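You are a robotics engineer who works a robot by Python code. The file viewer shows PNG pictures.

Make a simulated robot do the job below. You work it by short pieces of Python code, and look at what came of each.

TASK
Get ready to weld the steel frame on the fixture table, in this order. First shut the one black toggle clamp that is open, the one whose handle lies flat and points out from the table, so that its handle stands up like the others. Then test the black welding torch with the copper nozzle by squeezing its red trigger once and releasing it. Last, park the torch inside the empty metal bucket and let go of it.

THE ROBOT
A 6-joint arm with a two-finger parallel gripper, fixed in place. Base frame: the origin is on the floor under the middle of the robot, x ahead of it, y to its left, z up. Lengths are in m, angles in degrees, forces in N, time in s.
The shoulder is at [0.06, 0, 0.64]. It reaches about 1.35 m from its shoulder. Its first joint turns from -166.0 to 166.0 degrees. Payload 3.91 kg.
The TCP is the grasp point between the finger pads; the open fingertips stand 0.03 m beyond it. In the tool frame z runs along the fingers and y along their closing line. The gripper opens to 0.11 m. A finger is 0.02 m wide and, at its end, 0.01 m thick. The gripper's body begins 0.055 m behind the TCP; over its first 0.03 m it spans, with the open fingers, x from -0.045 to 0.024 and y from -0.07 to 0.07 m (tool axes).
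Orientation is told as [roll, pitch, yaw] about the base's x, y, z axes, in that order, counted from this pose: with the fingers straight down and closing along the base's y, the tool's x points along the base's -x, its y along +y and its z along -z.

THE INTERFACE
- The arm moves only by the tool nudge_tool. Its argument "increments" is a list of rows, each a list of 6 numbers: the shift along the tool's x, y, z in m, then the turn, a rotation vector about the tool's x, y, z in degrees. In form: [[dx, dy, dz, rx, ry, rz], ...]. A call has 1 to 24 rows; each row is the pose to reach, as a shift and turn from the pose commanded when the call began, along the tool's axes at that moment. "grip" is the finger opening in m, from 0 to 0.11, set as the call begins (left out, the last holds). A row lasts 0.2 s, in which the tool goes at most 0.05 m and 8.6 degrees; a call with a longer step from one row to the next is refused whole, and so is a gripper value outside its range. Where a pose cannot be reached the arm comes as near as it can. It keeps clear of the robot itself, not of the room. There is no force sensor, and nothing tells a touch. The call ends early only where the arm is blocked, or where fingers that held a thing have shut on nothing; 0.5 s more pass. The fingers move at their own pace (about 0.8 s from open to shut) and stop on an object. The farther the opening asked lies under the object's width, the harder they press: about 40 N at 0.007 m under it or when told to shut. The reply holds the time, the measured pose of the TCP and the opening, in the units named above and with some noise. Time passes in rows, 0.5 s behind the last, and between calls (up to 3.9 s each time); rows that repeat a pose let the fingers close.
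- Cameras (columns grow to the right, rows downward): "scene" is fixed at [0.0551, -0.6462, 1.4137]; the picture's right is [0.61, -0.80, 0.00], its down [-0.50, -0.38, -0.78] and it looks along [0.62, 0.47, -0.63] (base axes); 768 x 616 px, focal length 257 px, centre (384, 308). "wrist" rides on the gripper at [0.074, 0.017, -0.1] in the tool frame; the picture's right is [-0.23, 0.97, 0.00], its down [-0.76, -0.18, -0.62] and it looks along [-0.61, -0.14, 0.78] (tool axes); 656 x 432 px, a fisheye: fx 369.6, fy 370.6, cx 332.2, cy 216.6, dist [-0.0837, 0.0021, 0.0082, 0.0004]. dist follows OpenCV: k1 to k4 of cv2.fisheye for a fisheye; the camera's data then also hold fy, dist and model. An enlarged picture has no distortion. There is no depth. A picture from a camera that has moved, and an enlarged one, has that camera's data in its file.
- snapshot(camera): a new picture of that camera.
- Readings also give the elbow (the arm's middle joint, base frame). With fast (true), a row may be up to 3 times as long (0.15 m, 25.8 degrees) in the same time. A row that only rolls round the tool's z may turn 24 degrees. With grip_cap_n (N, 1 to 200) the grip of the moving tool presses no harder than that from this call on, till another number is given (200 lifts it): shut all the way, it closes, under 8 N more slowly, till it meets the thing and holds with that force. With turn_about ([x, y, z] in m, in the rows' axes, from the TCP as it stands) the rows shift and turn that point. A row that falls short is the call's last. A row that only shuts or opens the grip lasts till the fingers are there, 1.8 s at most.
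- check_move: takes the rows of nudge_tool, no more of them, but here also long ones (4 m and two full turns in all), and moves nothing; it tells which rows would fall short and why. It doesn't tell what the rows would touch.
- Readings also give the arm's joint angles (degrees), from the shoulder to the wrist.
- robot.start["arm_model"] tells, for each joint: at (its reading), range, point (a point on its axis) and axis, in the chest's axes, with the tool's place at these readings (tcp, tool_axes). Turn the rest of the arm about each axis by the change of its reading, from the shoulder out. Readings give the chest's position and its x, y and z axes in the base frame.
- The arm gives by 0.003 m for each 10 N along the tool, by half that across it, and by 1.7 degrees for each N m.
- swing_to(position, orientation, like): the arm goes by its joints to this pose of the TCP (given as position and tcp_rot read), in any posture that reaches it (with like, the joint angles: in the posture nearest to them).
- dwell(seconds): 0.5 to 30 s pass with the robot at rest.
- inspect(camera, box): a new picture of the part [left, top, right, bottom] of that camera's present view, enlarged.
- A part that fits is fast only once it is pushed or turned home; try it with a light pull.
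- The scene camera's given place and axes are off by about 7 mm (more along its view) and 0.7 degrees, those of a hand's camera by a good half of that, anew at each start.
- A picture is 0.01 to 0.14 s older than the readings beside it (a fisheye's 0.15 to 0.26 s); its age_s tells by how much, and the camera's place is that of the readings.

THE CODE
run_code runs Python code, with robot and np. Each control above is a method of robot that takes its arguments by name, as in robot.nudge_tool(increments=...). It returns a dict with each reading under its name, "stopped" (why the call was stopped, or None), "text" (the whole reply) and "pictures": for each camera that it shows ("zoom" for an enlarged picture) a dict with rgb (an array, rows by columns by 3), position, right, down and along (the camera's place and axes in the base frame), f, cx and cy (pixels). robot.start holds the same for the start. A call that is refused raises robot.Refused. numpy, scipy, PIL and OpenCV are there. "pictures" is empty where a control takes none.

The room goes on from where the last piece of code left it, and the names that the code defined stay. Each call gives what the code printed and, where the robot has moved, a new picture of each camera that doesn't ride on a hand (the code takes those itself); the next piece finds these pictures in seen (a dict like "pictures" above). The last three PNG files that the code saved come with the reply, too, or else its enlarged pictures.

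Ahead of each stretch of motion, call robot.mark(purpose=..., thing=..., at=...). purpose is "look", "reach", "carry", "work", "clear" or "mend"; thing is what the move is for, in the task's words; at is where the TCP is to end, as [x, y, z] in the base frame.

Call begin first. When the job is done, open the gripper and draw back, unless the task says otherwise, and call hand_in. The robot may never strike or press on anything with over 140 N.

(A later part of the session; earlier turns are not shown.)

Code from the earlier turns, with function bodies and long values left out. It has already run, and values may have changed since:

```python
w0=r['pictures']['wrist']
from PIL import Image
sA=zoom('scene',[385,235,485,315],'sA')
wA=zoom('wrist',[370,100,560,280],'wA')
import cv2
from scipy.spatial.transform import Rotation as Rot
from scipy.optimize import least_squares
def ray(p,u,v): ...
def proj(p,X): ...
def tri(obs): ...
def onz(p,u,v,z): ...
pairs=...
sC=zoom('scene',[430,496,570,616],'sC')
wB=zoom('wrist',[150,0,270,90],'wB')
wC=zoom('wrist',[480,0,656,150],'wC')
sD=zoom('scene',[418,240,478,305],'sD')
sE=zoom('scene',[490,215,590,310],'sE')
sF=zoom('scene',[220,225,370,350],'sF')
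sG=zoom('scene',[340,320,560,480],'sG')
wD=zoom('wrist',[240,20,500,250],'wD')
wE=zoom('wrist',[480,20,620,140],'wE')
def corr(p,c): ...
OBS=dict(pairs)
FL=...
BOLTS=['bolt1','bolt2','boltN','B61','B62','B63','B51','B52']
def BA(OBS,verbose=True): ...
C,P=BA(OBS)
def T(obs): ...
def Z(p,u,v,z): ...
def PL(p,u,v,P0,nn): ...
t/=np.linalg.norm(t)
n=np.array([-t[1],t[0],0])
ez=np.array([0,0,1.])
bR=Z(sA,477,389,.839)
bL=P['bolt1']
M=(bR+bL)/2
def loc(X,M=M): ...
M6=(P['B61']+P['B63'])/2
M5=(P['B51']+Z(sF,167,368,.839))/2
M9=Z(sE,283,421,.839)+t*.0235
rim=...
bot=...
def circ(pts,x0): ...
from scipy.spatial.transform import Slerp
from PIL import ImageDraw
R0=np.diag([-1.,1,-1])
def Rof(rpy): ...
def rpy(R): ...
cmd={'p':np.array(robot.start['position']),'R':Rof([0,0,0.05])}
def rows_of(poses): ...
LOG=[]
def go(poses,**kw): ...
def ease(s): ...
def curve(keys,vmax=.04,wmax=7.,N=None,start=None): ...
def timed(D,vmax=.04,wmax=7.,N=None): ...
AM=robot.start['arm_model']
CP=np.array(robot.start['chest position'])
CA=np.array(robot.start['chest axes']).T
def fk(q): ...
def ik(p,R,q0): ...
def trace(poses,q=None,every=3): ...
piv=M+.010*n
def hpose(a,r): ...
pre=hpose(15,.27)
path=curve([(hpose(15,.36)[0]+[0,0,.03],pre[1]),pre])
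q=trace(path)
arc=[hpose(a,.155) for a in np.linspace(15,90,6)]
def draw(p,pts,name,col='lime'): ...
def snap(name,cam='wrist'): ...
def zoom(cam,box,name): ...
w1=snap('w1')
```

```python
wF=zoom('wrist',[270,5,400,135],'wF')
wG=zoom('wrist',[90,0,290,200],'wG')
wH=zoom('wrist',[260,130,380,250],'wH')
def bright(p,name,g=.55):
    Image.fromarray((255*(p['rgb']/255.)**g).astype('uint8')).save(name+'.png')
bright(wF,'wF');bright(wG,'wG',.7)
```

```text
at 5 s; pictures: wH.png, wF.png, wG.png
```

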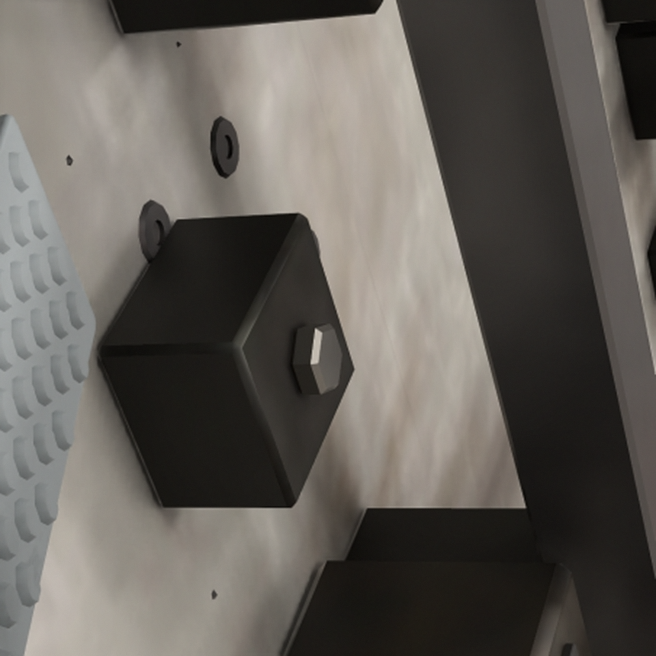

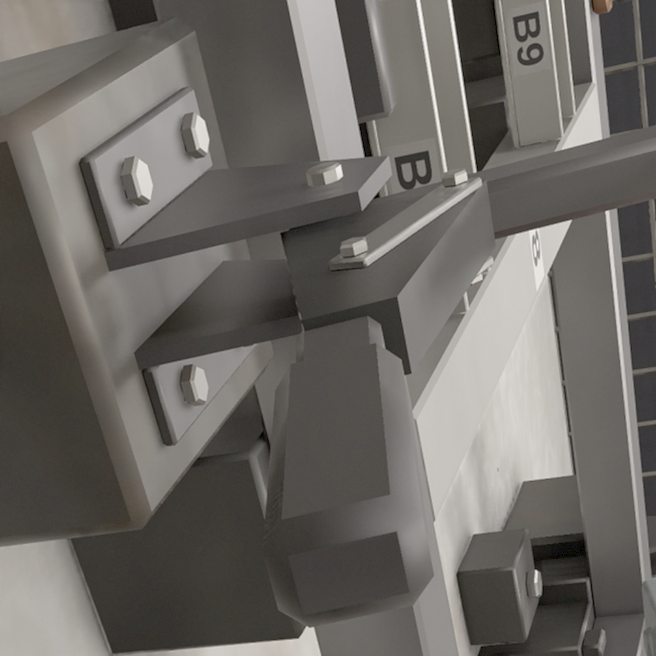

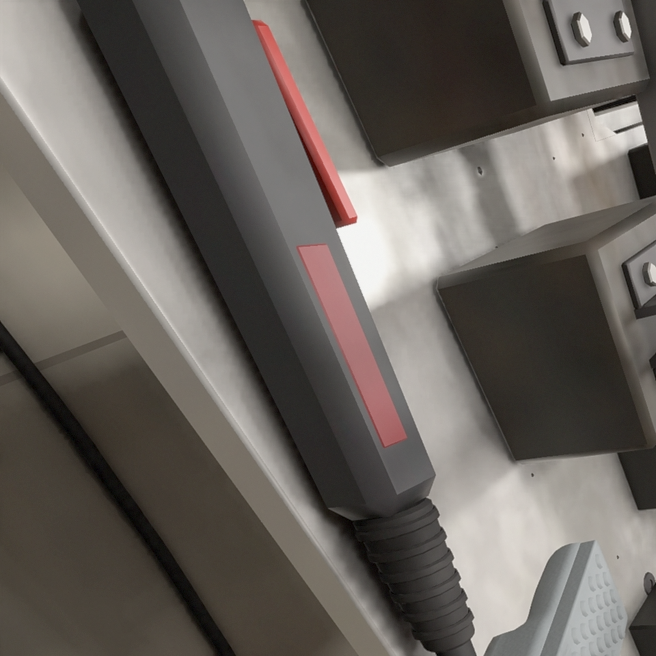

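```python
OBS['bolt1']=OBS['bolt1'][:2]+[(wF,143,180)]
OBS['bolt2']=OBS['bolt2'][:2]+[(wF,201,134)]
OBS['bolt3']=[(sD,377,430),(wF,200,384)];BOLTS.append('bolt3')
OBS['boltN']=OBS['boltN'][:2]
OBS['pivb']=[(sD,290,340),(wF,324,168)]
OBS['link']=[(sD,348,371),(wF,354,242)]
OBS['link2']=[(sD,320,283),(wF,455,174)]
OBS['hend']=[(sD,507,503),(wF,349,574)]
OBS['lab_fl']=OBS['lab_fl'][:2]+[(wG,327,245)]
OBS['lab_fn']=OBS['lab_fn'][:2]+[(wG,298,247)]
OBS['lab_bl']=OBS['lab_bl'][:2]+[(wG,406,438)]
OBS['lab_bn']=OBS['lab_bn'][:2]+[(wG,384,446)]
OBS['trigback']=OBS['trigback'][:2]+[(wG,354,219)]
OBS['T_w3']=[(sD,606,438),(wH,225,147)]
OBS['T_g']=[(sD,576,546),(wH,69,160)]
OBS['T_h']=[(sD,536,452),(wH,178,44)]
OBS['hex2']=[(sD,742,438),(wH,329,358)]
C,P=BA(OBS)
M=(P['bolt1']+P['bolt3'])/2
t=P['boltN']-P['B51'];t[2]=0;t/=np.linalg.norm(t);n=np.array([-t[1],t[0],0]);print(t,M)
for k in['pivb','link','link2','hend','bolt1','bolt2','bolt3']:print(k,loc(P[k],M))
```

```text
cost 8.07567035745939 scene [-0.0017 -0.002   0.0084] [-0.26   -0.4107 -0.1772] wrist [-0.0036  0.0009 -0.0017] [-0.3875 -0.1736  0.1978] zt,zb [0.7543 0.8452] [0.0032 0.0024]
tip [ 0.6381 -0.101   0.7677] [0.0054 0.0044 0.006 ] [[-0.6, -0.0], [-0.2, 0.2]]
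trigback [ 0.7326 -0.3206  0.7765] [0.0051 0.0037 0.0054] [[-0.2, -0.3], [-0.1, 0.7], [-0.3, -0.0]]
trigfront [ 0.6941 -0.282   0.7793] [0.0106 0.0054 0.0125] [[-0.3, 0.0], [-0.1, 0.1]]
lab_fl [ 0.7145 -0.3442  0.7867] [0.0036 0.0021 0.0032] [[-0.4, -0.5], [-0.2, 0.2], [-0.1, 0.1]]
lab_fn [ 0.7058 -0.3501  0.7851] [0.0036 0.0021 0.0032] [[0.7, -0.0], [0.3, -0.3], [0.0, -0.0]]
lab_bl [ 0.751  -0.3946  0.7863] [0.0047 0.0021 0.0041] [[0.6, 0.1], [0.3, -0.8], [0.2, 0.0]]
lab_bn [ 0.741  -0.4012  0.7864] [0.0046 0.002  0.0042] [[0.2, 0.2], [-0.0, 0.5], [-0.1, -0.1]]
bolt1 [ 0.8304 -0.2957  0.8451] [0.0039 0.0018 0.0024] [[1.3, -1.9], [-0.4, 0.1], [-0.4, -0.4]]
bolt2 [ 0.8601 -0.2662  0.8453] [0.004  0.0019 0.0024] [[-0.3, 0.0], [0.2, 0.0], [-0.1, 0.2]]
boltN [ 0.7702 -0.2348  0.8451] [0.0039 0.002  0.0026] [[-0.3, -0.8], [-0.3, -0.1]]
blk [ 0.7987 -0.303   0.7526] [0.0139 0.0056 0.0141] [[-1.4, 0.4], [-0.5, 0.8]]
blk2 [ 0.8576 -0.3632  0.7511] [0.0151 0.0046 0.0142] [[-0.8, 0.4], [-0.3, 0.6]]
T_w1 [ 0.4799 -0.0813  0.7543] [0.0042 0.003  0.0033] [[-0.2, -0.0], [-0.2, -0.2], [0.2, 0.5]]
T_a [ 0.4706 -0.0137  0.7542] [0.0044 0.0034 0.0033] [[0.8, -0.2], [0.1, -0.3]]
T_b [ 0.5289 -0.0216  0.7542] [0.0044 0.0033 0.0033] [[0.3, -0.2], [0.0, -0.2]]
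T_c [ 0.5378 -0.0932  0.7542] [0.0043 0.003  0.0033] [[0.3, -0.5], [-0.1, -0.3]]
T_d [ 0.596  -0.0656  0.7543] [0.0045 0.0031 0.0033] [[0.2, 0.0], [0.1, -0.0]]
T_e [0.5677 0.0771 0.7543] [0.0048 0.0039 0.0033] [[0.5, 0.5], [0.3, 0.0]]
T_w2 [0.2792 0.1113 0.7544] [0.0047 0.0045 0.0033] [[-0.3, 0.8], [0.3, 0.5]]
pin [ 0.5258 -0.1583  0.8218] [0.0045 0.0038 0.0054] [[-0.4, -0.1], [-0.2, 0.1]]
hex [0.5735 0.0094 0.8044] [0.0054 0.0059 0.0063] [[0.3, 0.1], [0.1, -0.1]]
B61 [0.482  0.0574 0.8453] [0.0041 0.0034 0.0026] [[-0.4, 0.4], [-0.0, 0.2]]
B62 [0.5116 0.0874 0.8453] [0.0042 0.0036 0.0026] [[0.2, 1.0], [0.2, 0.2]]
B63 [0.4497 0.0911 0.8451] [0.0042 0.0037 0.0026] [[0.6, -0.4], [0.0, -0.2]]
B51 [0.3827 0.1581 0.8451] [0.0045 0.0045 0.0026] [[0.4, -0.3], [-0.0, -0.3]]
B52 [0.4128 0.1906 0.8452] [0.0046 0.0048 0.0026] [[-1.8, -1.1], [-0.8, -0.0]]
l5 [0.6338 0.4465 0.8579] [0.0093 0.0179 0.0095] [[0.9, 0.9], [0.5, 0.1]]
F_c [ 0.7858 -0.3375  0.008 ] [0.0056 0.0048 0.0049] [[-0.5, 0.1], [-0.3, 0.3]]
bolt3 [ 0.8625 -0.3284  0.8452] [0.0044 0.002  0.0025] [[-0.3, -0.2], [-0.1, 0.1]]
pivb [ 0.8441 -0.2927  0.8836] [0.0046 0.0026 0.0026] [[-0.5, 0.3], [0.1, 0.1]]
link [ 0.8092 -0.3334  0.9029] [0.0044 0.0024 0.0024] [[-0.9, 0.3], [0.1, 0.2]]
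link2 [ 0.8411 -0.3025  0.9149] [0.0043 0.0024 0.0023] [[-1.4, 0.5], [0.2, 0.3]]
hend [ 0.7294 -0.4295  0.93  ] [0.0044 0.002  0.0023] [[0.2, 0.0], [-0.0, -0.0]]
T_w3 [ 1.0514 -0.3674  0.7543] [0.0069 0.0019 0.0033] [[0.7, 0.2], [-0.0, -0.3]]
T_g [ 0.9629 -0.3906  0.7543] [0.0061 0.0018 0.0033] [[0.1, -0.0], [-0.0, -0.0]]
T_h [ 1.0204 -0.3459  0.7542] [0.0067 0.0021 0.0033] [[0.2, 0.2], [0.1, -0.1]]
hex2 [ 1.0144 -0.4344  0.8026] [0.0082 0.0018 0.0037] [[0.1, 0.1], [0.0, -0.1]]
[ 0.7021 -0.712   0.    ] [ 0.8465 -0.3121  0.8452]
pivb [-0.0154  0.0119  0.8836]
link [-0.011  -0.0415  0.9029]
link2 [-0.0105  0.0029  0.9149]
hend [ 0.0015 -0.1658  0.93  ]
bolt1 [-0.0229  0.0001  0.8451]
bolt2 [-0.0231  0.0419  0.8453]
bolt3 [ 0.0229 -0.0001  0.8452]
at 5 s; pictures: none, as the robot has not moved
```

```python
M9=Z(sE,283,421,.8452)+t*.0229
for nm,u,v,o in[('piv',307,355,-.0154),('top',453,58,0),('gripbot',402,183,0),('link',347,268,-.011),('link2',301,307,-.011)]:
    print(nm,loc(PL(sE,u,v,M9+o*t,t),M9))
piv=M+.012*n+.0005*t;piv[2]=.8836
A0=14.6;RG=.152
robot.mark(purpose='reach',thing='handle of the open black toggle clamp',at=hpose(A0,RG)[0].tolist())
r=go(curve([hpose(A0,.23),hpose(A0,RG)],vmax=.03))
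r=go([hpose(A0,RG)],grip=0,grip_cap_n=40)
w2=snap('w2')
```

```text
piv [-0.0154  0.0113  0.8846]
top [-0.      0.0122  1.0667]
gripbot [0.     0.0114 0.9952]
link [-0.011   0.0131  0.9418]
link2 [-0.011   0.0371  0.9027]
time_s: 6.2
position: [0.7493, -0.4074, 0.9222]
tcp_rot: [75.3, 0.0, -45.6]
gripper_width: 0.0595
joint angles: [44.9, 21.1, 0.0, 94.9, 77.1, 83.2, -25.4]
elbow: [0.24, -0.1815, 1.1787]
joints allow a turn about the tool's z of: [190.0, -140.0]
chest position: [0.0614, -0.0019, 0.639]
chest axes: [[1.0, -0.0001, -0.0037], [0.0001, 1.0, 0.0025], [0.0037, -0.0025, 1.0]]
cmd [ 0.7506 -0.4073  0.9219] [ 75.4      0.     -45.4018] err [-0.0013 -0.0001  0.0003] [-0.0701  0.0713 -0.1982]
time_s: 6.9
position: [0.7488, -0.4063, 0.9219]
tcp_rot: [74.8, 0.0, -45.4]
gripper_width: 0.0219
joint angles: [44.9, 21.1, 0.0, 94.8, 76.5, 82.9, -25.2]
elbow: [0.24, -0.1815, 1.1787]
joints allow a turn about the tool's z of: [190.0, -140.0]
chest position: [0.0614, -0.002, 0.639]
chest axes: [[1.0, 0.0, -0.0038], [0.0, 1.0, 0.0026], [0.0038, -0.0026, 1.0]]
cmd [ 0.7506 -0.4073  0.9219] [ 75.4      0.     -45.4018] err [-0.0018  0.001  -0.    ] [-0.4213  0.4272  0.0018]
at 7 s; pictures: scene, w2.png
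```

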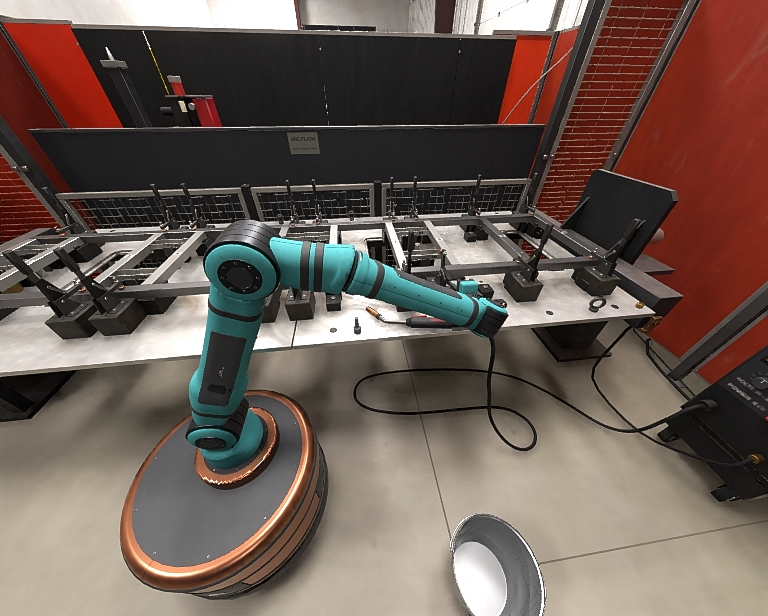

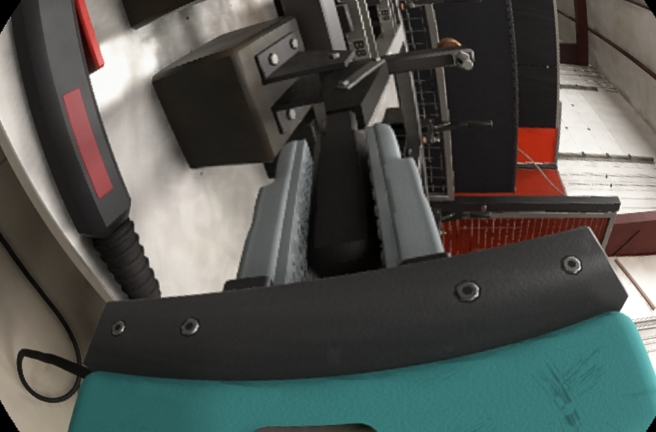

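```python
wI=zoom('wrist',[0,0,260,260],'wI');wJ=zoom('wrist',[240,0,390,150],'wJ')
robot.mark(purpose='work',thing='black toggle clamp',at=hpose(90,RG)[0].tolist())
arc=timed([hpose(a,RG) for a in np.linspace(A0,90,101)],wmax=5.5);print(len(arc))
r=go(arc)
w3=snap('w3')
sH=zoom('scene',[360,150,520,330],'sH')
```

```text
16
time_s: 10.6
position: [0.8555, -0.2992, 1.0362]
tcp_rot: [-0.2, 0.0, -45.0]
gripper_width: 0.0218
joint angles: [20.8, 26.1, 0.0, 58.7, 0.0, 94.9, 24.3]
elbow: [0.3425, -0.1071, 1.1506]
joints allow a turn about the tool's z of: [140.0, -190.0]
chest position: [0.0637, 0.0009, 0.6389]
chest axes: [[1.0, -0.0001, -0.0062], [0.0001, 1.0, 0.0003], [0.0062, -0.0003, 1.0]]
cmd [ 0.8553 -0.304   1.0356] [  0.       0.     -45.4018] err [0.0002 0.0048 0.0006] [-0.1409  0.1419  0.4018]
at 11 s; pictures: scene, wJ.png, w3.png, sH.png
```

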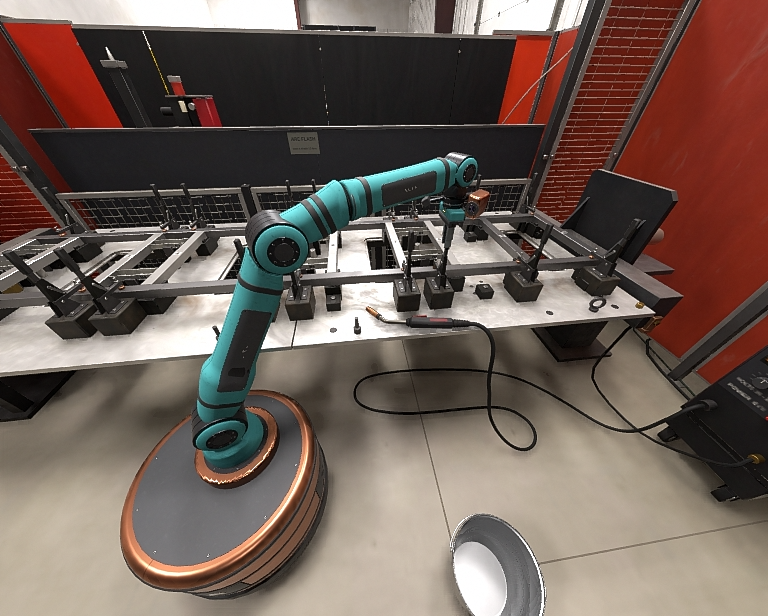

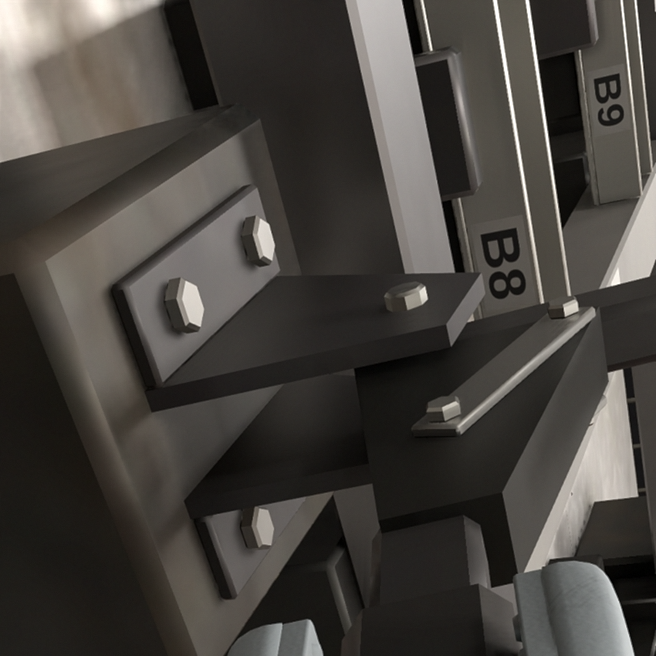

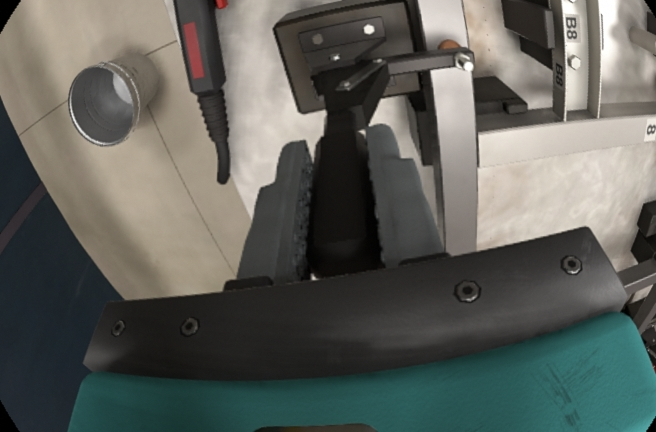

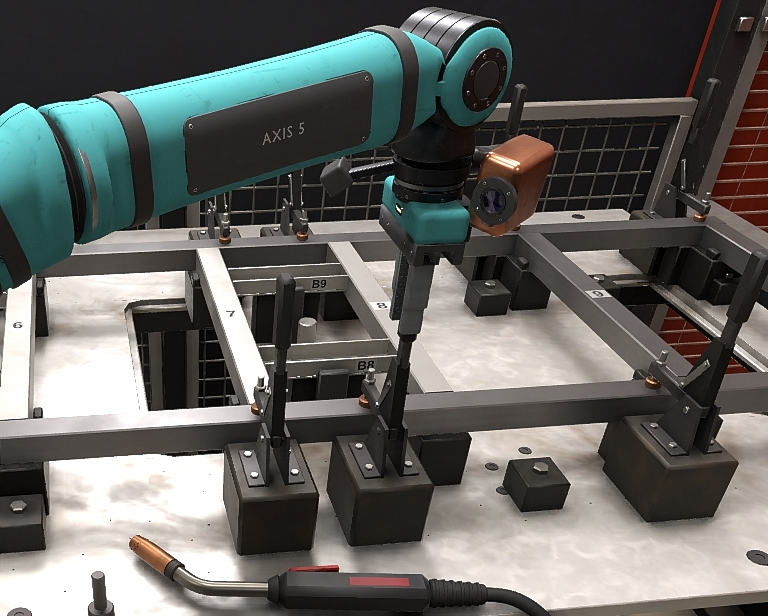

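```python
sI=zoom('scene',[392,222,462,302],'sI')
wK=zoom('wrist',[280,0,490,140],'wK');bright(wK,'wK',.7)
wL=zoom('wrist',[150,0,290,190],'wL')
```

```text
at 11 s; pictures: sI.png, wK.png, wL.png
```

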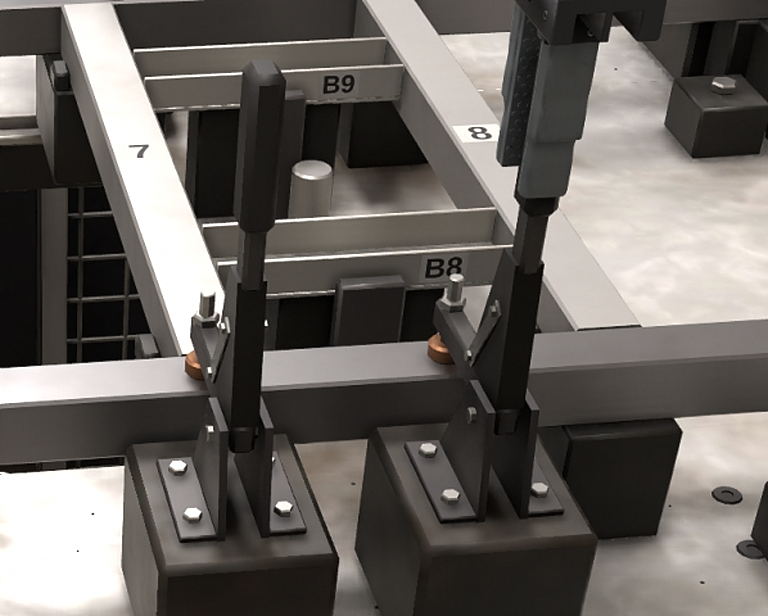

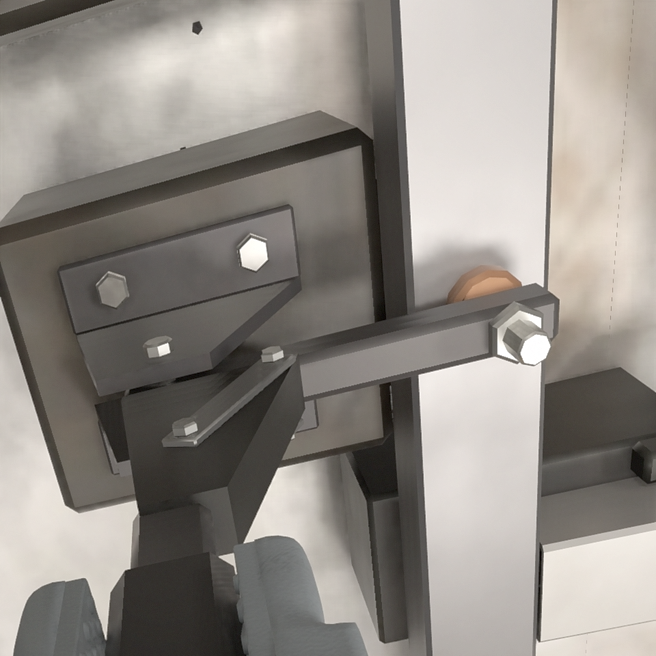

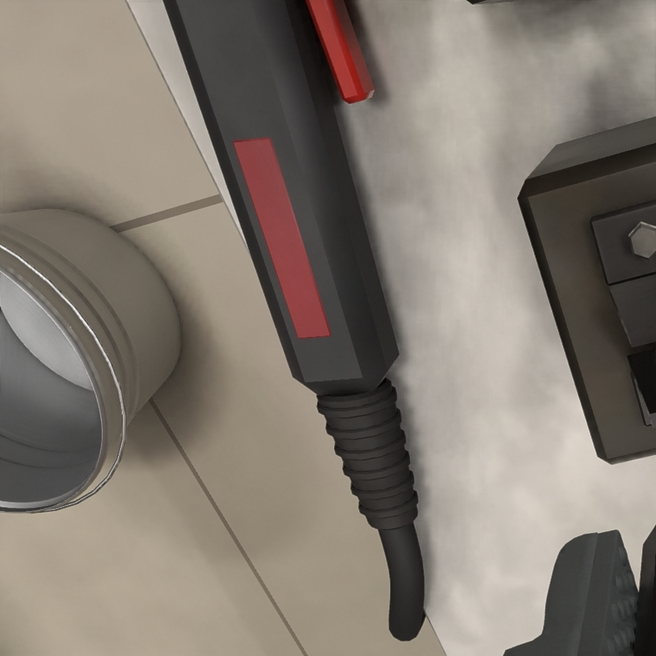

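```python
OBS['bolt1']=OBS['bolt1'][:3]+[(wJ,191,304),(wK,111,291)]
OBS['bolt2']=OBS['bolt2'][:3]+[(wJ,264,240),(wK,253,254)]
OBS['bolt3']=OBS['bolt3'][:2]+[(wJ,263,527)]
OBS['pivb']=OBS['pivb'][:2]+[(wJ,406,290),(wK,157,343)]
OBS['lab_fl']=OBS['lab_fl'][:3]+[(wL,271,140)]
OBS['lab_fn']=OBS['lab_fn'][:3]+[(wL,234,143)]
OBS['lab_bl']=OBS['lab_bl'][:3]+[(wL,330,335)]
OBS['lab_bn']=OBS['lab_bn'][:3]+[(wL,298,338)]
OBS['spin']=[(sI,456,277),(wK,536,348)]
OBS['linkC']=[(sI,493,309),(wK,184,422)]
C,P=BA(OBS,False)
M=(P['bolt1']+P['bolt3'])/2
for k in['pivb','linkC','spin','lab_fl','lab_fn','lab_bl','lab_bn','trigback','trigfront','tip']:print(k,P[k],loc(P[k],M))
MN=(Z(sI,192,514,M[2])+Z(sI,284,508,M[2]))/2
M_=(Z(sI,450,494,M[2])+Z(sI,540,488,M[2]))/2
for nm,m,u,v in[('spin',M_,456,277),('spinN',MN,207,295)]:
    print(nm,loc(PL(sI,u,v,m+.102*n,n),m))
for nm,m,u,v in[('neck',M_,527,269),('neckN',MN,251,287)]:
    print(nm,loc(PL(sI,u,v,m,n),m))
bright(wI,'wI',.7)
sJ=zoom('scene',[360,290,480,350],'sJ');bright(sJ,'sJ',.7)
```

```text
cost 27.168768415425806 scene [ 0.0006 -0.0078  0.0125] [-1.098  -0.1888 -1.1292] wrist [-0.0025  0.003   0.0031] [-0.554  -0.6519 -1.06  ] zt,zb [0.7467 0.8375] [0.0025 0.001 ]
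pivb [ 0.8475 -0.2957  0.8762] [-0.0159  0.0122  0.8762]
linkC [ 0.8551 -0.2943  0.9318] [-0.0116  0.0185  0.9318]
spin [ 0.9224 -0.2421  0.9015] [-0.0015  0.1032  0.9015]
lab_fl [ 0.7154 -0.3513  0.7839] [-0.0691 -0.1209  0.7839]
lab_fn [ 0.7053 -0.3583  0.7846] [-0.0711 -0.133   0.7846]
lab_bl [ 0.752  -0.401   0.7842] [-0.008  -0.1298  0.7842]
lab_bn [ 0.7421 -0.4079  0.7848] [-0.01   -0.1417  0.7848]
trigback [ 0.7338 -0.3277  0.7726] [-0.0729 -0.0913  0.7726]
trigfront [ 0.6947 -0.2897  0.7747] [-0.1274 -0.0925  0.7747]
tip [ 0.6361 -0.1111  0.7608] [-0.2958 -0.0087  0.7608]
spin [-0.0017  0.102   0.902 ]
spinN [-0.0018  0.102   0.9008]
neck [-0.0051 -0.      0.9632]
neckN [-0.0034  0.      0.963 ]
at 11 s; pictures: wI.png, sJ.png
```

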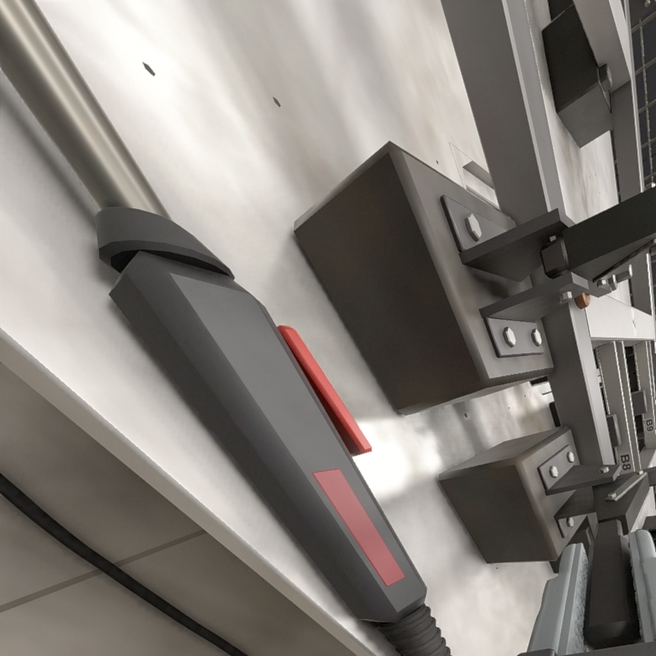

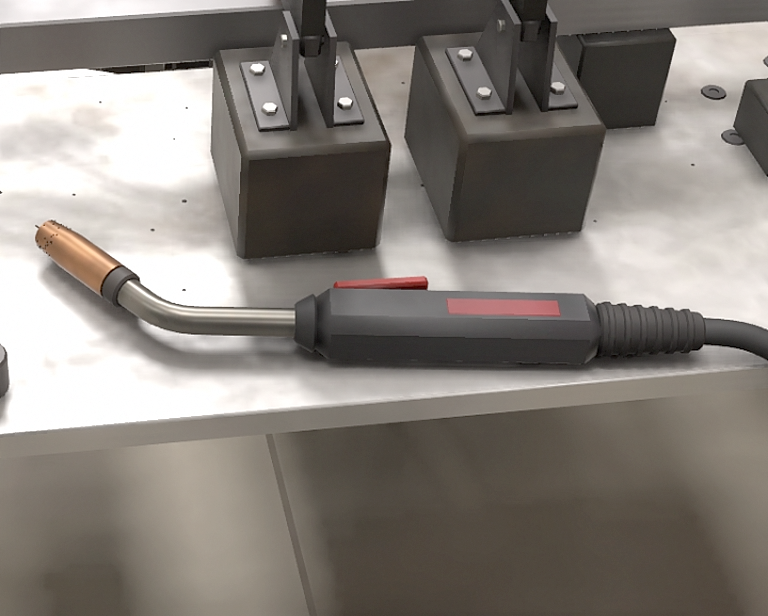

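```python
for nm in ['w0','wA','w1','wF','wG','wH','w2','wI','wJ','w3','wK','wL']:
    p=globals()[nm];print(nm,p['position'],p['right'],p['along'],p['f'],p['cx'],p['cy'])
C,P=BA(OBS,True)
```

```text
w0 [ 0.304  -0.4434  1.3662] [0.2276 0.9738 0.0014] [ 0.6074 -0.1409 -0.7818] 369.6 332.2 216.6
wA [ 0.304  -0.4434  1.3662] [0.2276 0.9738 0.0014] [ 0.6074 -0.1409 -0.7818] 962.2 -99.0 420.0
w1 [ 0.552  -0.4954  0.9946] [0.3399 0.0164 0.9403] [ 0.9378  0.0703 -0.3401] 369.6 332.2 216.6
wF [ 0.552  -0.4954  0.9946] [0.3399 0.0164 0.9403] [ 0.9378  0.0703 -0.3401] 1446.6 314.2 980.9
wG [ 0.552  -0.4954  0.9946] [0.3399 0.0164 0.9403] [ 0.9378  0.0703 -0.3401] 722.2 738.8 673.6
wH [ 0.552  -0.4954  0.9946] [0.3399 0.0164 0.9403] [ 0.9378  0.0703 -0.3401] 1950.0 396.2 475.1
w2 [ 0.6334 -0.4187  0.963 ] [0.3426 0.0182 0.9393] [ 0.9368  0.0697 -0.3431] 369.6 332.2 216.6
wI [ 0.6334 -0.4187  0.963 ] [0.3426 0.0182 0.9393] [ 0.9368  0.0697 -0.3431] 281.0 602.3 602.3
wJ [ 0.6334 -0.4187  0.963 ] [0.3426 0.0182 0.9393] [ 0.9368  0.0697 -0.3431] 1239.1 400.6 881.7
w3 [ 0.8174 -0.2338  1.1372] [ 0.8505  0.5261 -0.0041] [ 0.3253 -0.532  -0.7818] 369.6 332.2 216.6
wK [ 0.8174 -0.2338  1.1372] [ 0.8505  0.5261 -0.0041] [ 0.3253 -0.532  -0.7818] 902.5 151.5 768.9
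wL [ 0.8174 -0.2338  1.1372] [ 0.8505  0.5261 -0.0041] [ 0.3253 -0.532  -0.7818] 906.4 684.2 721.4
cost 27.168768415425806 scene [ 0.0006 -0.0078  0.0125] [-1.098  -0.1888 -1.1292] wrist [-0.0025  0.003   0.0031] [-0.554  -0.6519 -1.06  ] zt,zb [0.7467 0.8375] [0.0025 0.001 ]
tip [ 0.6361 -0.1111  0.7608] [0.0049 0.0041 0.0058] [[-0.7, -0.1], [-0.2, 0.2]]
trigback [ 0.7338 -0.3277  0.7726] [0.0044 0.0035 0.0049] [[0.3, -0.9], [0.1, 0.8], [-0.5, 0.0]]
trigfront [ 0.6947 -0.2897  0.7747] [0.0102 0.0052 0.0125] [[0.1, -0.0], [0.0, -0.0]]
lab_fl [ 0.7154 -0.3513  0.7839] [0.0021 0.0015 0.0006] [[-0.3, -1.4], [0.3, 0.2], [-0.7, -0.9], [0.3, 2.2]]
lab_fn [ 0.7053 -0.3583  0.7846] [0.0021 0.0015 0.0006] [[1.7, -1.5], [-0.4, -0.3], [-0.6, -1.8], [0.5, 1.5]]
lab_bl [ 0.752  -0.401   0.7842] [0.0019 0.0014 0.0006] [[0.4, -0.5], [0.6, -1.4], [-0.0, -0.1], [0.0, 0.5]]
lab_bn [ 0.7421 -0.4079  0.7848] [0.0019 0.0014 0.0006] [[0.4, -0.7], [0.1, 0.1], [-0.0, 0.4], [-0.1, -0.7]]
bolt1 [ 0.833  -0.2998  0.838 ] [0.0018 0.0016 0.0006] [[1.1, -1.5], [-0.2, -0.1], [-1.8, -0.2], [-0.0, -1.1], [0.3, 2.1]]
bolt2 [ 0.8632 -0.2696  0.8369] [0.0017 0.0018 0.0007] [[-0.6, 0.5], [0.5, -0.1], [-2.1, 0.3], [1.2, -2.0], [-0.1, 3.0]]
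boltN [ 0.7718 -0.2398  0.8375] [0.0028 0.0019 0.0014] [[-0.2, -0.4], [-0.2, -0.0]]
blk [ 0.8001 -0.3098  0.7472] [0.0135 0.0054 0.0141] [[-1.3, 0.4], [-0.5, 0.7]]
blk2 [ 0.8603 -0.3691  0.746 ] [0.0148 0.0045 0.0142] [[-0.7, 0.3], [-0.3, 0.5]]
T_w1 [ 0.4787 -0.093   0.7468] [0.0035 0.0024 0.0027] [[0.0, 0.6], [0.0, -0.1], [0.3, 0.6]]
T_a [ 0.4683 -0.0269  0.7467] [0.0037 0.0027 0.0027] [[0.8, 0.2], [0.3, -0.2]]
T_b [ 0.5263 -0.034   0.7467] [0.0037 0.0027 0.0027] [[0.3, 0.0], [0.1, -0.1]]
T_c [ 0.5366 -0.1041  0.7467] [0.0036 0.0024 0.0027] [[0.4, -0.1], [0.1, -0.2]]
T_d [ 0.5939 -0.0764  0.7467] [0.0037 0.0026 0.0027] [[0.1, 0.2], [0.1, 0.1]]
T_e [0.5627 0.0627 0.7467] [0.004  0.0032 0.0027] [[0.2, 0.2], [0.1, 0.0]]
T_w2 [0.2767 0.0934 0.7469] [0.0041 0.0035 0.0027] [[-0.0, 1.2], [0.5, 0.5]]
pin [ 0.5249 -0.1683  0.8165] [0.0039 0.0034 0.0049] [[0.1, 0.0], [0.0, -0.0]]
hex [ 0.57   -0.0023  0.7964] [0.0048 0.0055 0.006 ] [[0.1, 0.0], [0.0, -0.0]]
B61 [0.4782 0.0439 0.8376] [0.0036 0.0027 0.0014] [[-0.4, 0.2], [-0.0, 0.2]]
B62 [0.5069 0.0733 0.8376] [0.0037 0.0029 0.0014] [[0.0, 0.6], [0.1, 0.2]]
B63 [0.4457 0.0763 0.8374] [0.0037 0.0028 0.0014] [[0.6, -0.6], [-0.0, -0.3]]
B51 [0.3783 0.1403 0.8374] [0.004  0.0034 0.0014] [[0.5, -0.6], [-0.1, -0.5]]
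B52 [0.4075 0.1718 0.8375] [0.0041 0.0037 0.0014] [[-1.6, -1.6], [-0.9, -0.2]]
l5 [0.6205 0.4218 0.8471] [0.0082 0.0152 0.0085] [[0.1, 0.1], [0.0, 0.0]]
F_c [ 0.7848 -0.3602  0.0076] [0.0041 0.0035 0.0049] [[-0.5, -0.2], [-0.5, 0.1]]
bolt3 [ 0.867  -0.3313  0.8378] [0.0028 0.0017 0.0012] [[-0.9, -0.1], [-1.7, 0.4], [0.9, -0.1]]
pivb [ 0.8475 -0.2957  0.8762] [0.0017 0.0017 0.0007] [[-0.4, 0.4], [-1.2, 1.0], [1.4, -0.1], [-0.1, -0.7]]
link [ 0.8117 -0.3366  0.8974] [0.0038 0.0023 0.0015] [[-0.7, 0.3], [0.1, 0.1]]
link2 [ 0.844  -0.3051  0.9082] [0.0035 0.0024 0.0014] [[-1.1, 0.4], [0.2, 0.2]]
hend [ 0.7311 -0.4328  0.9277] [0.0043 0.0018 0.0017] [[-0.7, -0.0], [0.0, 0.1]]
T_w3 [ 1.0562 -0.3715  0.7466] [0.0056 0.002  0.0027] [[1.1, 1.5], [0.5, -0.6]]
T_g [ 0.9691 -0.3948  0.7467] [0.0049 0.0017 0.0027] [[0.3, 0.6], [0.2, -0.2]]
T_h [ 1.0244 -0.3503  0.7466] [0.0054 0.0021 0.0027] [[0.5, 1.5], [0.6, -0.4]]
hex2 [ 1.0205 -0.4377  0.7964] [0.0079 0.0016 0.0036] [[0.9, 0.8], [0.2, -0.5]]
spin [ 0.9224 -0.2421  0.9015] [0.0018 0.0021 0.002 ] [[-0.3, 0.0], [0.0, 0.1]]
linkC [ 0.8551 -0.2943  0.9318] [0.0017 0.0018 0.0014] [[-1.5, 0.2], [0.0, 0.2]]
at 11 s; pictures: none, as the robot has not moved
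```

```python
for i,g in enumerate([(w0,wA,wB,wC,wD,wE),(w1,wF,wG,wH),(w2,wI,wJ),(w3,wK,wL)]):
    for p in g:p['view']=i
NV=8
def corr(p,c):
    q=dict(p); s=p['cam']=='s';k=np.array(c[:6] if s else c[6:12])
    if len(c)>12:
        sc=1+c[12 if s else 13];q['f']=p['f']*sc
        if 'fy' in p:q['fy']=p['fy']*sc
        if 'view' in p:k=k+c[14+6*p['view']:20+6*p['view']]
    R=np.stack([p['right'],p['down'],p['along']],1)
    U,_,Vt=np.linalg.svd(R);R=U@Vt
    q['position']=p['position']+R@k[:3]
    q['right'],q['down'],q['along']=(R@Rot.from_rotvec(k[3:]).as_matrix()).T
    return q
def BA(OBS,sp=.001,sr=.15,sf=1e-5,show=()):
    keys=list(OBS); X0=np.array([tri(OBS[k])[0] for k in keys]);nc=14+6*NV
    sig=np.r_[.004,.004,.008,[np.radians(.45)]*3,.0025,.0025,.004,[np.radians(.28)]*3,sf,sf,([sp]*3+[np.radians(sr)]*3)*NV]
    def res(x,detail=False):
        c=x[:nc];zt,zb=x[nc:nc+2];X=x[nc+2:].reshape(-1,3);r=list(c/sig);D={};cache={}
        def cc(p):
            if id(p) not in cache: cache[id(p)]=corr(p,c)
            return cache[id(p)]
        for k,P in zip(keys,X):
            D[k]=[]
            for p,u,v in OBS[k]:
                e=proj(cc(p),P)[0]-[u,v]; s=np.hypot(1.,p['f']*0.0007)*(2.5 if k[:3] in('blk','tri') else 1)
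                r+=list(e/s)
                if detail:D[k].append(np.round(e,1).tolist())
            if k.startswith('T_'): r.append((P[2]-zt)/.001)
            if k in BOLTS: r.append((P[2]-zb)/.0005)
            if k.startswith('F_'): r.append((P[2]-.008)/.005)
        for L in FL:
            Q=np.array([onz(cc(p),u,v,0)[:2] for p,u,v in L]);Q=Q-Q.mean(0)
            d=Q[1]-Q[0]; _,_,Vt=np.linalg.svd(Q); t=Vt[0]*np.sign(Vt[0]@d)
            r+=list(Q@[-t[1],t[0]]/.003)
        return D if detail else np.array(r)
    s=least_squares(res,np.r_[np.zeros(nc),.75,.84,X0.ravel()],x_scale=.01,max_nfev=15)
    x=s.x;sd=np.sqrt(np.diag(np.linalg.pinv(s.jac.T@s.jac)))
    print('cost',round(s.cost,1),'scene',x[:3],np.degrees(x[3:6]),'wrist',x[6:9],np.degrees(x[9:12]),'f',x[12:14],'zt,zb',x[nc:nc+2],sd[nc:nc+2])
    for i in range(NV):
        if np.abs(x[14+6*i:20+6*i]).max()>1e-6:print('  view',i,x[14+6*i:17+6*i],np.degrees(x[17+6*i:20+6*i]))
    D=res(x,True);P=dict(zip(keys,x[nc+2:].reshape(-1,3)))
    for k in show: print('  ',k,P[k],D[k])
    return x[:nc],P
sh=['lab_fl','lab_fn','lab_bl','lab_bn','pivb','hend','trigback']
BA(OBS,.0007,.1,.01,sh)
C,P=BA(OBS,.0015,.2,1e-5,sh)
```

```text
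cost 19.2 scene [-0.0002 -0.0026  0.0046] [-0.4175 -0.3888 -0.3588] wrist [-0.0035  0.0019  0.0022] [-0.3408 -0.2546  0.0052] f [ 0.0062 -0.0009] zt,zb [0.7492 0.8406] [0.0021 0.0011]
  view 0 [ 0.0002 -0.     -0.0002] [-0.049   0.0274 -0.0157]
  view 1 [-0.0009 -0.      0.0002] [ 0.0027 -0.1022 -0.0311]
  view 2 [ 0.0006 -0.0004 -0.0003] [0.047 0.052 0.036]
  view 3 [-0.0001  0.0006  0.0003] [-0.0442 -0.0097  0.0115]
   lab_fl [ 0.7175 -0.345   0.783 ] [[-0.4, -0.5], [0.0, 0.2], [-0.2, 0.1], [-0.0, -0.0]]
   lab_fn [ 0.7074 -0.352   0.7834] [[1.7, -0.3], [-0.8, -0.2], [-0.0, -0.4], [0.2, -0.2]]
   lab_bl [ 0.7537 -0.3955  0.7831] [[0.5, 0.1], [0.4, -0.9], [0.1, -0.3], [0.1, 0.5]]
   lab_bn [ 0.7437 -0.4024  0.7835] [[0.5, 0.1], [-0.2, 0.5], [0.0, 0.1], [-0.0, -0.5]]
   pivb [ 0.8484 -0.2922  0.8794] [[-0.5, -0.2], [0.0, 0.6], [0.3, 0.3], [-0.1, -0.7]]
   hend [ 0.7326 -0.4301  0.9272] [[0.3, 0.0], [-0.0, -0.1]]
   trigback [ 0.7354 -0.3214  0.7729] [[-0.0, -0.3], [-0.0, 0.6], [-0.3, -0.0]]
cost 16.8 scene [-0.0007 -0.002   0.0093] [-0.3358 -0.4576 -0.3792] wrist [-0.0032  0.001   0.0007] [-0.2794 -0.1592  0.0503] f [ 0. -0.] zt,zb [0.75   0.8417] [0.0026 0.0017]
  view 0 [ 0.0001 -0.     -0.0007] [-0.1585  0.0076 -0.0518]
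  view 1 [-0.0013 -0.0003  0.0008] [-0.0084 -0.0969 -0.0008]
  view 2 [ 0.0006 -0.0004 -0.0004] [0.0509 0.0521 0.063 ]
  view 3 [-0.0006  0.001   0.0004] [-0.0266 -0.044   0.0154]
   lab_fl [ 0.717  -0.3434  0.7836] [[-0.4, -0.4], [0.1, 0.2], [-0.2, 0.2], [-0.1, -0.0]]
   lab_fn [ 0.7069 -0.3505  0.784 ] [[1.6, -0.3], [-0.7, -0.2], [0.0, -0.4], [0.2, -0.3]]
   lab_bl [ 0.7532 -0.3939  0.7837] [[0.4, 0.2], [0.4, -1.0], [0.1, -0.3], [0.1, 0.6]]
   lab_bn [ 0.7432 -0.4008  0.784 ] [[0.4, 0.2], [-0.1, 0.4], [0.0, 0.1], [-0.0, -0.4]]
   pivb [ 0.8477 -0.2908  0.8804] [[-0.3, -0.2], [0.3, 0.4], [0.0, 0.3], [-0.1, -0.7]]
   hend [ 0.7323 -0.4287  0.9276] [[0.6, 0.0], [-0.0, -0.1]]
   trigback [ 0.7348 -0.3199  0.7737] [[-0.0, -0.3], [-0.0, 0.6], [-0.3, -0.0]]
at 11 s; pictures: none, as the robot has not moved
```

```python
M=(P['bolt1']+P['bolt3'])/2
Lf=(P['lab_fl']+P['lab_fn'])/2;Lb=(P['lab_bl']+P['lab_bn'])/2
u_=Lb-Lf;u_[2]=0;u_/=np.linalg.norm(u_);v_=np.array([-u_[1],u_[0],0]);print(Lf,u_,v_,np.degrees(np.arctan2(u_[1],u_[0])))
def tl(X):return np.array([(X-Lf)@u_,(X-Lf)@v_,X[2]])
def ortho(p,z,name,ur=(-.29,.19),vr=(-.08,.14),s=2000):
    U,V=np.meshgrid(np.arange(*ur,1/s),np.arange(vr[1],vr[0],-1/s))
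    X=Lf+U.reshape(-1,1)*u_+V.reshape(-1,1)*v_;X[:,2]=z
    m=proj(corr(p,C),X).reshape(*U.shape,2).astype('float32')
    im=cv2.remap((255*(p['rgb']/255.)**.7).astype('uint8'),m[...,0],m[...,1],cv2.INTER_LINEAR)
    I=Image.fromarray(im);d=ImageDraw.Draw(I)
    for a in np.arange(-.28,.19,.02):
        for b in np.arange(-.06,.14,.02):
            x,y=(a-ur[0])*s,(vr[1]-b)*s;d.ellipse([x-1,y-1,x+1,y+1],fill='lime' if abs(b)>1e-6 else 'cyan')
        d.text(((a-ur[0])*s-8,2),str(int(round(a*100))),fill='blue')
    I.save(name+'.png')
ortho(sJ,.767,'o1');ortho(wA,.767,'o2');ortho(wL,.767,'o3')
for k in['tip','trigback','trigfront']:print(k,tl(P[k]))
print('neighbor handle',tl(M-.132*t+.012*n),'own',tl(M+.012*n))
print('edge',tl(Z(sJ,0,436,.75)),tl(Z(sJ,767,361,.75)))
for uv in[(640,482),(682,440),(620,355),(520,333),(280,353),(52,285),(350,202),(600,225),(767,307)]:print(uv,Z(sG,*uv,.008))
print(T([(sG,640,482),(wD,112,380)]))
```

```text
[ 0.7119 -0.347   0.7838] [ 0.5843 -0.8116  0.    ] [0.8116 0.5843 0.    ] -54.248314643772716
tip [-0.2428  0.0856  0.7641]
trigback [-0.0086  0.0344  0.7737]
trigfront [-0.0625  0.0255  0.7765]
neighbor handle [-0.0814  0.1251  0.8417] own [0.049  0.1454 0.8417]
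edge [-0.2485 -0.0781  0.75  ] [ 0.1858 -0.0033  0.75  ]
(640, 482) [ 0.9402 -0.8635  0.008 ]
(682, 440) [ 1.0424 -0.8969  0.008 ]
(620, 355) [ 1.1253 -0.7821  0.008 ]
(520, 333) [ 1.0627 -0.6386  0.008 ]
(280, 353) [ 0.7865 -0.3402  0.008 ]
(52, 285) [0.6491 0.0408 0.008 ]
(350, 202) [ 1.1269 -0.2859  0.008 ]
(600, 225) [ 1.3651 -0.6775  0.008 ]
(767, 307) [ 1.3692 -0.9553  0.008 ]
(array([ 0.9661, -0.8536, -0.0635]), [0.0254, 0.0254])
at 11 s; pictures: o1.png, o2.png, o3.png
```

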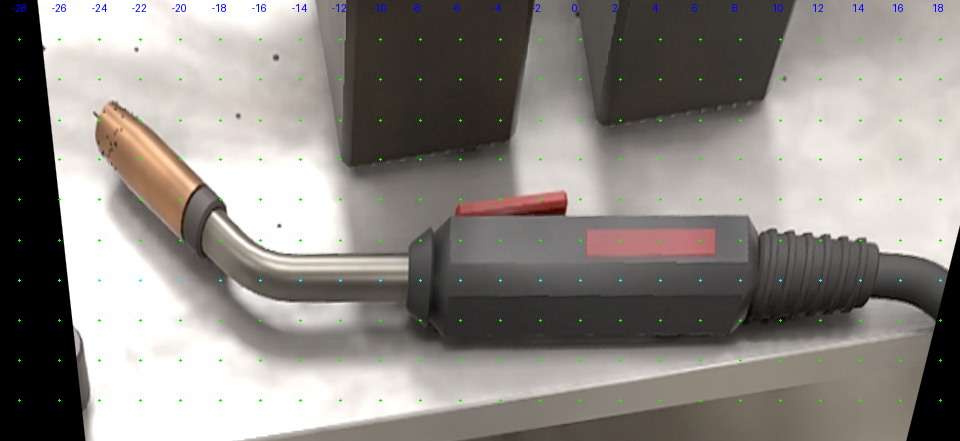

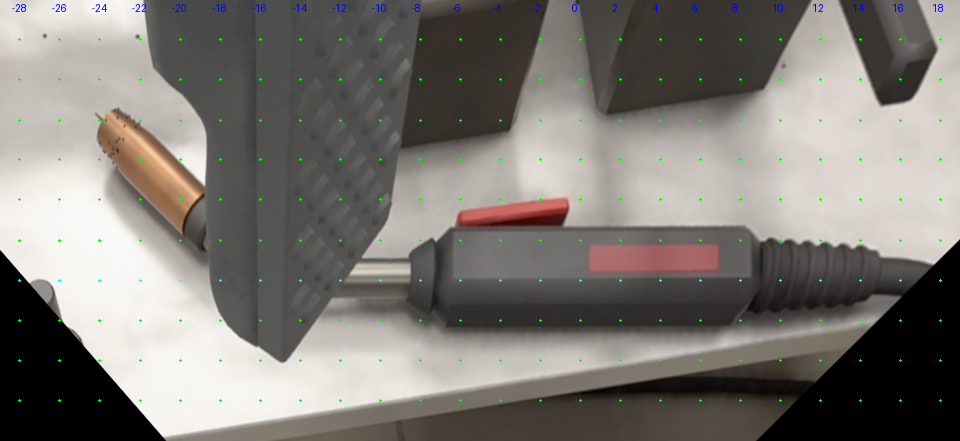

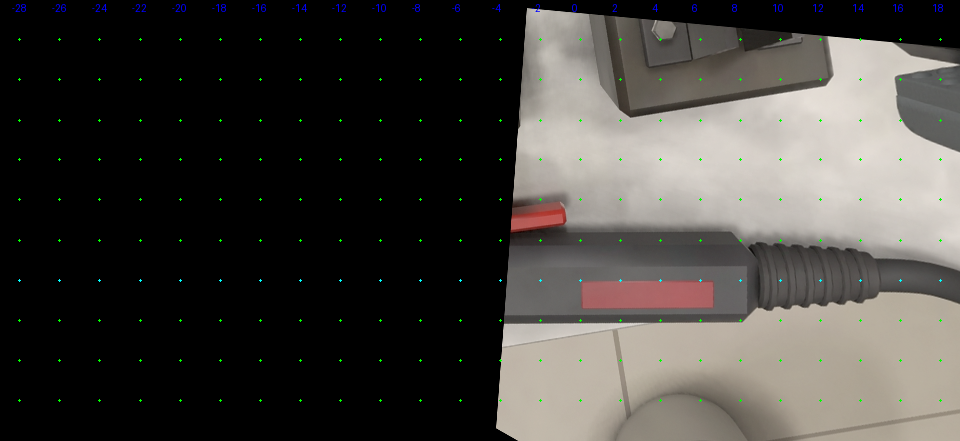

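```python
from scipy.interpolate import BSpline
def tp(u,v,z):
    X=Lf+u*u_+v*v_;X[2]=z;return X
RT=np.stack([-u_,v_,-ez],1)
def bs(pts,k=3,m=151):
    pts=np.array(pts);k=min(k,len(pts)-1)
    kn=np.r_[[0]*k,np.linspace(0,1,len(pts)-k+1),[1]*k];return BSpline(kn,pts,k)(np.linspace(0,1,m))
def rotpath(Ps,Ra,Rb,s0=0,s1=1):
    c=np.r_[0,np.cumsum(np.linalg.norm(np.diff(Ps,axis=0),axis=1))];c/=c[-1]
    rv=Rot.from_matrix(Ra.T@Rb).as_rotvec()
    return [(p,Ra@Rot.from_rotvec(rv*ease(np.clip((s-s0)/(s1-s0),0,1))).as_matrix()) for p,s in zip(Ps,c)]
def boxes(w):
    return {'f1':([-.011,w/2,-.055],[.011,w/2+.02,.03]),'f2':([-.011,-w/2-.02,-.055],[.011,-w/2,.03]),
    'body':([-.045,-.07,-.14],[.024,.07,-.055]),'cam':([.05,-.015,-.15],[.115,.05,-.08]),'cop':([-.13,-.07,-.18],[-.04,.07,-.075])}
def clear(poses,X,w):
    out={}
    for nm,(lo,hi) in boxes(w).items():
        ds=[np.linalg.norm(np.maximum(0,np.maximum(np.array(lo)-(X-p)@R,(X-p)@R-np.array(hi))),axis=1).min() for p,R in poses]
        out[nm]=(round(min(ds),3),int(np.argmin(ds)))
    return out
def hpts(tt):return np.array([[*(M+(tt+a)*t+(.012+b)*n)[:2],z] for a in(-.009,.009) for b in(-.012,.012) for z in np.arange(.84,1.067,.005)])
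p0=cmd['p']
Ps=bs([p0,p0-.03*t+.02*ez,p0-.07*t+.035*ez-.01*n,tp(-.02,.0,1.06),tp(-.02,.004,.95),tp(-.02,.006,.86)])
D=rotpath(Ps,cmd['R'],RT,.1,.7)
print(clear(D,np.r_[hpts(0),hpts(-.132)],.076))
path=timed(D,vmax=.035);print(len(path));trace(path)
```

```text
{'f1': (np.float64(0.021), 14), 'f2': (np.float64(0.03), 0), 'body': (np.float64(0.026), 0), 'cam': (np.float64(0.051), 0), 'cop': (np.float64(0.053), 114)}
13
0 [ 0.849 -0.298  1.041] [21. 26.  0. 59.  0. 95. 25.] elbow [ 0.34 -0.11  1.15] wrist [ 0.85 -0.3   1.25]
3 [ 0.776 -0.283  1.065] [22. 18.  0. 68.  0. 94. 26.] elbow [ 0.27 -0.08  1.19] wrist [ 0.78 -0.28  1.27]
6 [ 0.711 -0.323  1.019] [26. 13.  0. 80.  0. 87. 27.] elbow [ 0.22 -0.08  1.21] wrist [ 0.71 -0.32  1.22]
9 [ 0.704 -0.328  0.924] [27. 13.  0. 90.  0. 77. 27.] elbow [ 0.22 -0.08  1.21] wrist [ 0.7  -0.33  1.13]
12 [ 0.705 -0.327  0.86 ] [27. 14.  0. 95.  0. 71. 27.] elbow [ 0.23 -0.09  1.2 ] wrist [ 0.71 -0.33  1.07]
at 11 s; pictures: none, as the robot has not moved
```

```python
robot.mark(purpose='clear',thing='black toggle clamp',at=cmd['p'].tolist())
r=go([(cmd['p'],cmd['R'])],grip=.076)
robot.mark(purpose='reach',thing='red trigger of the welding torch',at=tp(-.02,.006,.784).tolist())
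r=go(path)
w4=snap('w4');w4['view']=4
ortho(w4,.767,'o1')
sK=zoom('scene',[370,215,490,345],'sK')
```

```text
time_s: 11.8
position: [0.8533, -0.3039, 1.0376]
tcp_rot: [0.2, 0.0, -45.4]
gripper_width: 0.0761
joint angles: [21.0, 26.1, 0.0, 58.8, 0.2, 94.7, 24.4]
elbow: [0.3414, -0.1069, 1.1525]
joints allow a turn about the tool's z of: [140.0, -190.0]
chest position: [0.0634, -0.0016, 0.6381]
chest axes: [[1.0, 0.0, -0.0048], [0.0, 1.0, 0.0015], [0.0048, -0.0015, 1.0]]
cmd [ 0.8553 -0.304   1.0356] [  0.       0.     -45.4018] err [-0.002   0.0001  0.002 ] [ 0.1404 -0.1424  0.0018]
time_s: 14.8
position: [0.704, -0.3276, 0.8624]
tcp_rot: [0.2, -0.1, -54.3]
gripper_width: 0.0761
joint angles: [27.0, 13.7, 0.0, 95.3, 0.2, 70.5, 27.3]
elbow: [0.2279, -0.0825, 1.2062]
joints allow a turn about the tool's z of: [140.0, -200.0]
chest position: [0.0626, -0.0015, 0.6394]
chest axes: [[1.0, 0.0, -0.004], [0.0, 1.0, 0.0015], [0.004, -0.0015, 1.0]]
cmd [ 0.7051 -0.3273  0.86  ] [  0.       0.     -54.2483] err [-0.0011 -0.0003  0.0024] [ 0.0356 -0.2208 -0.0515]
at 15 s; pictures: scene, w4.png, o1.png, sK.png
```

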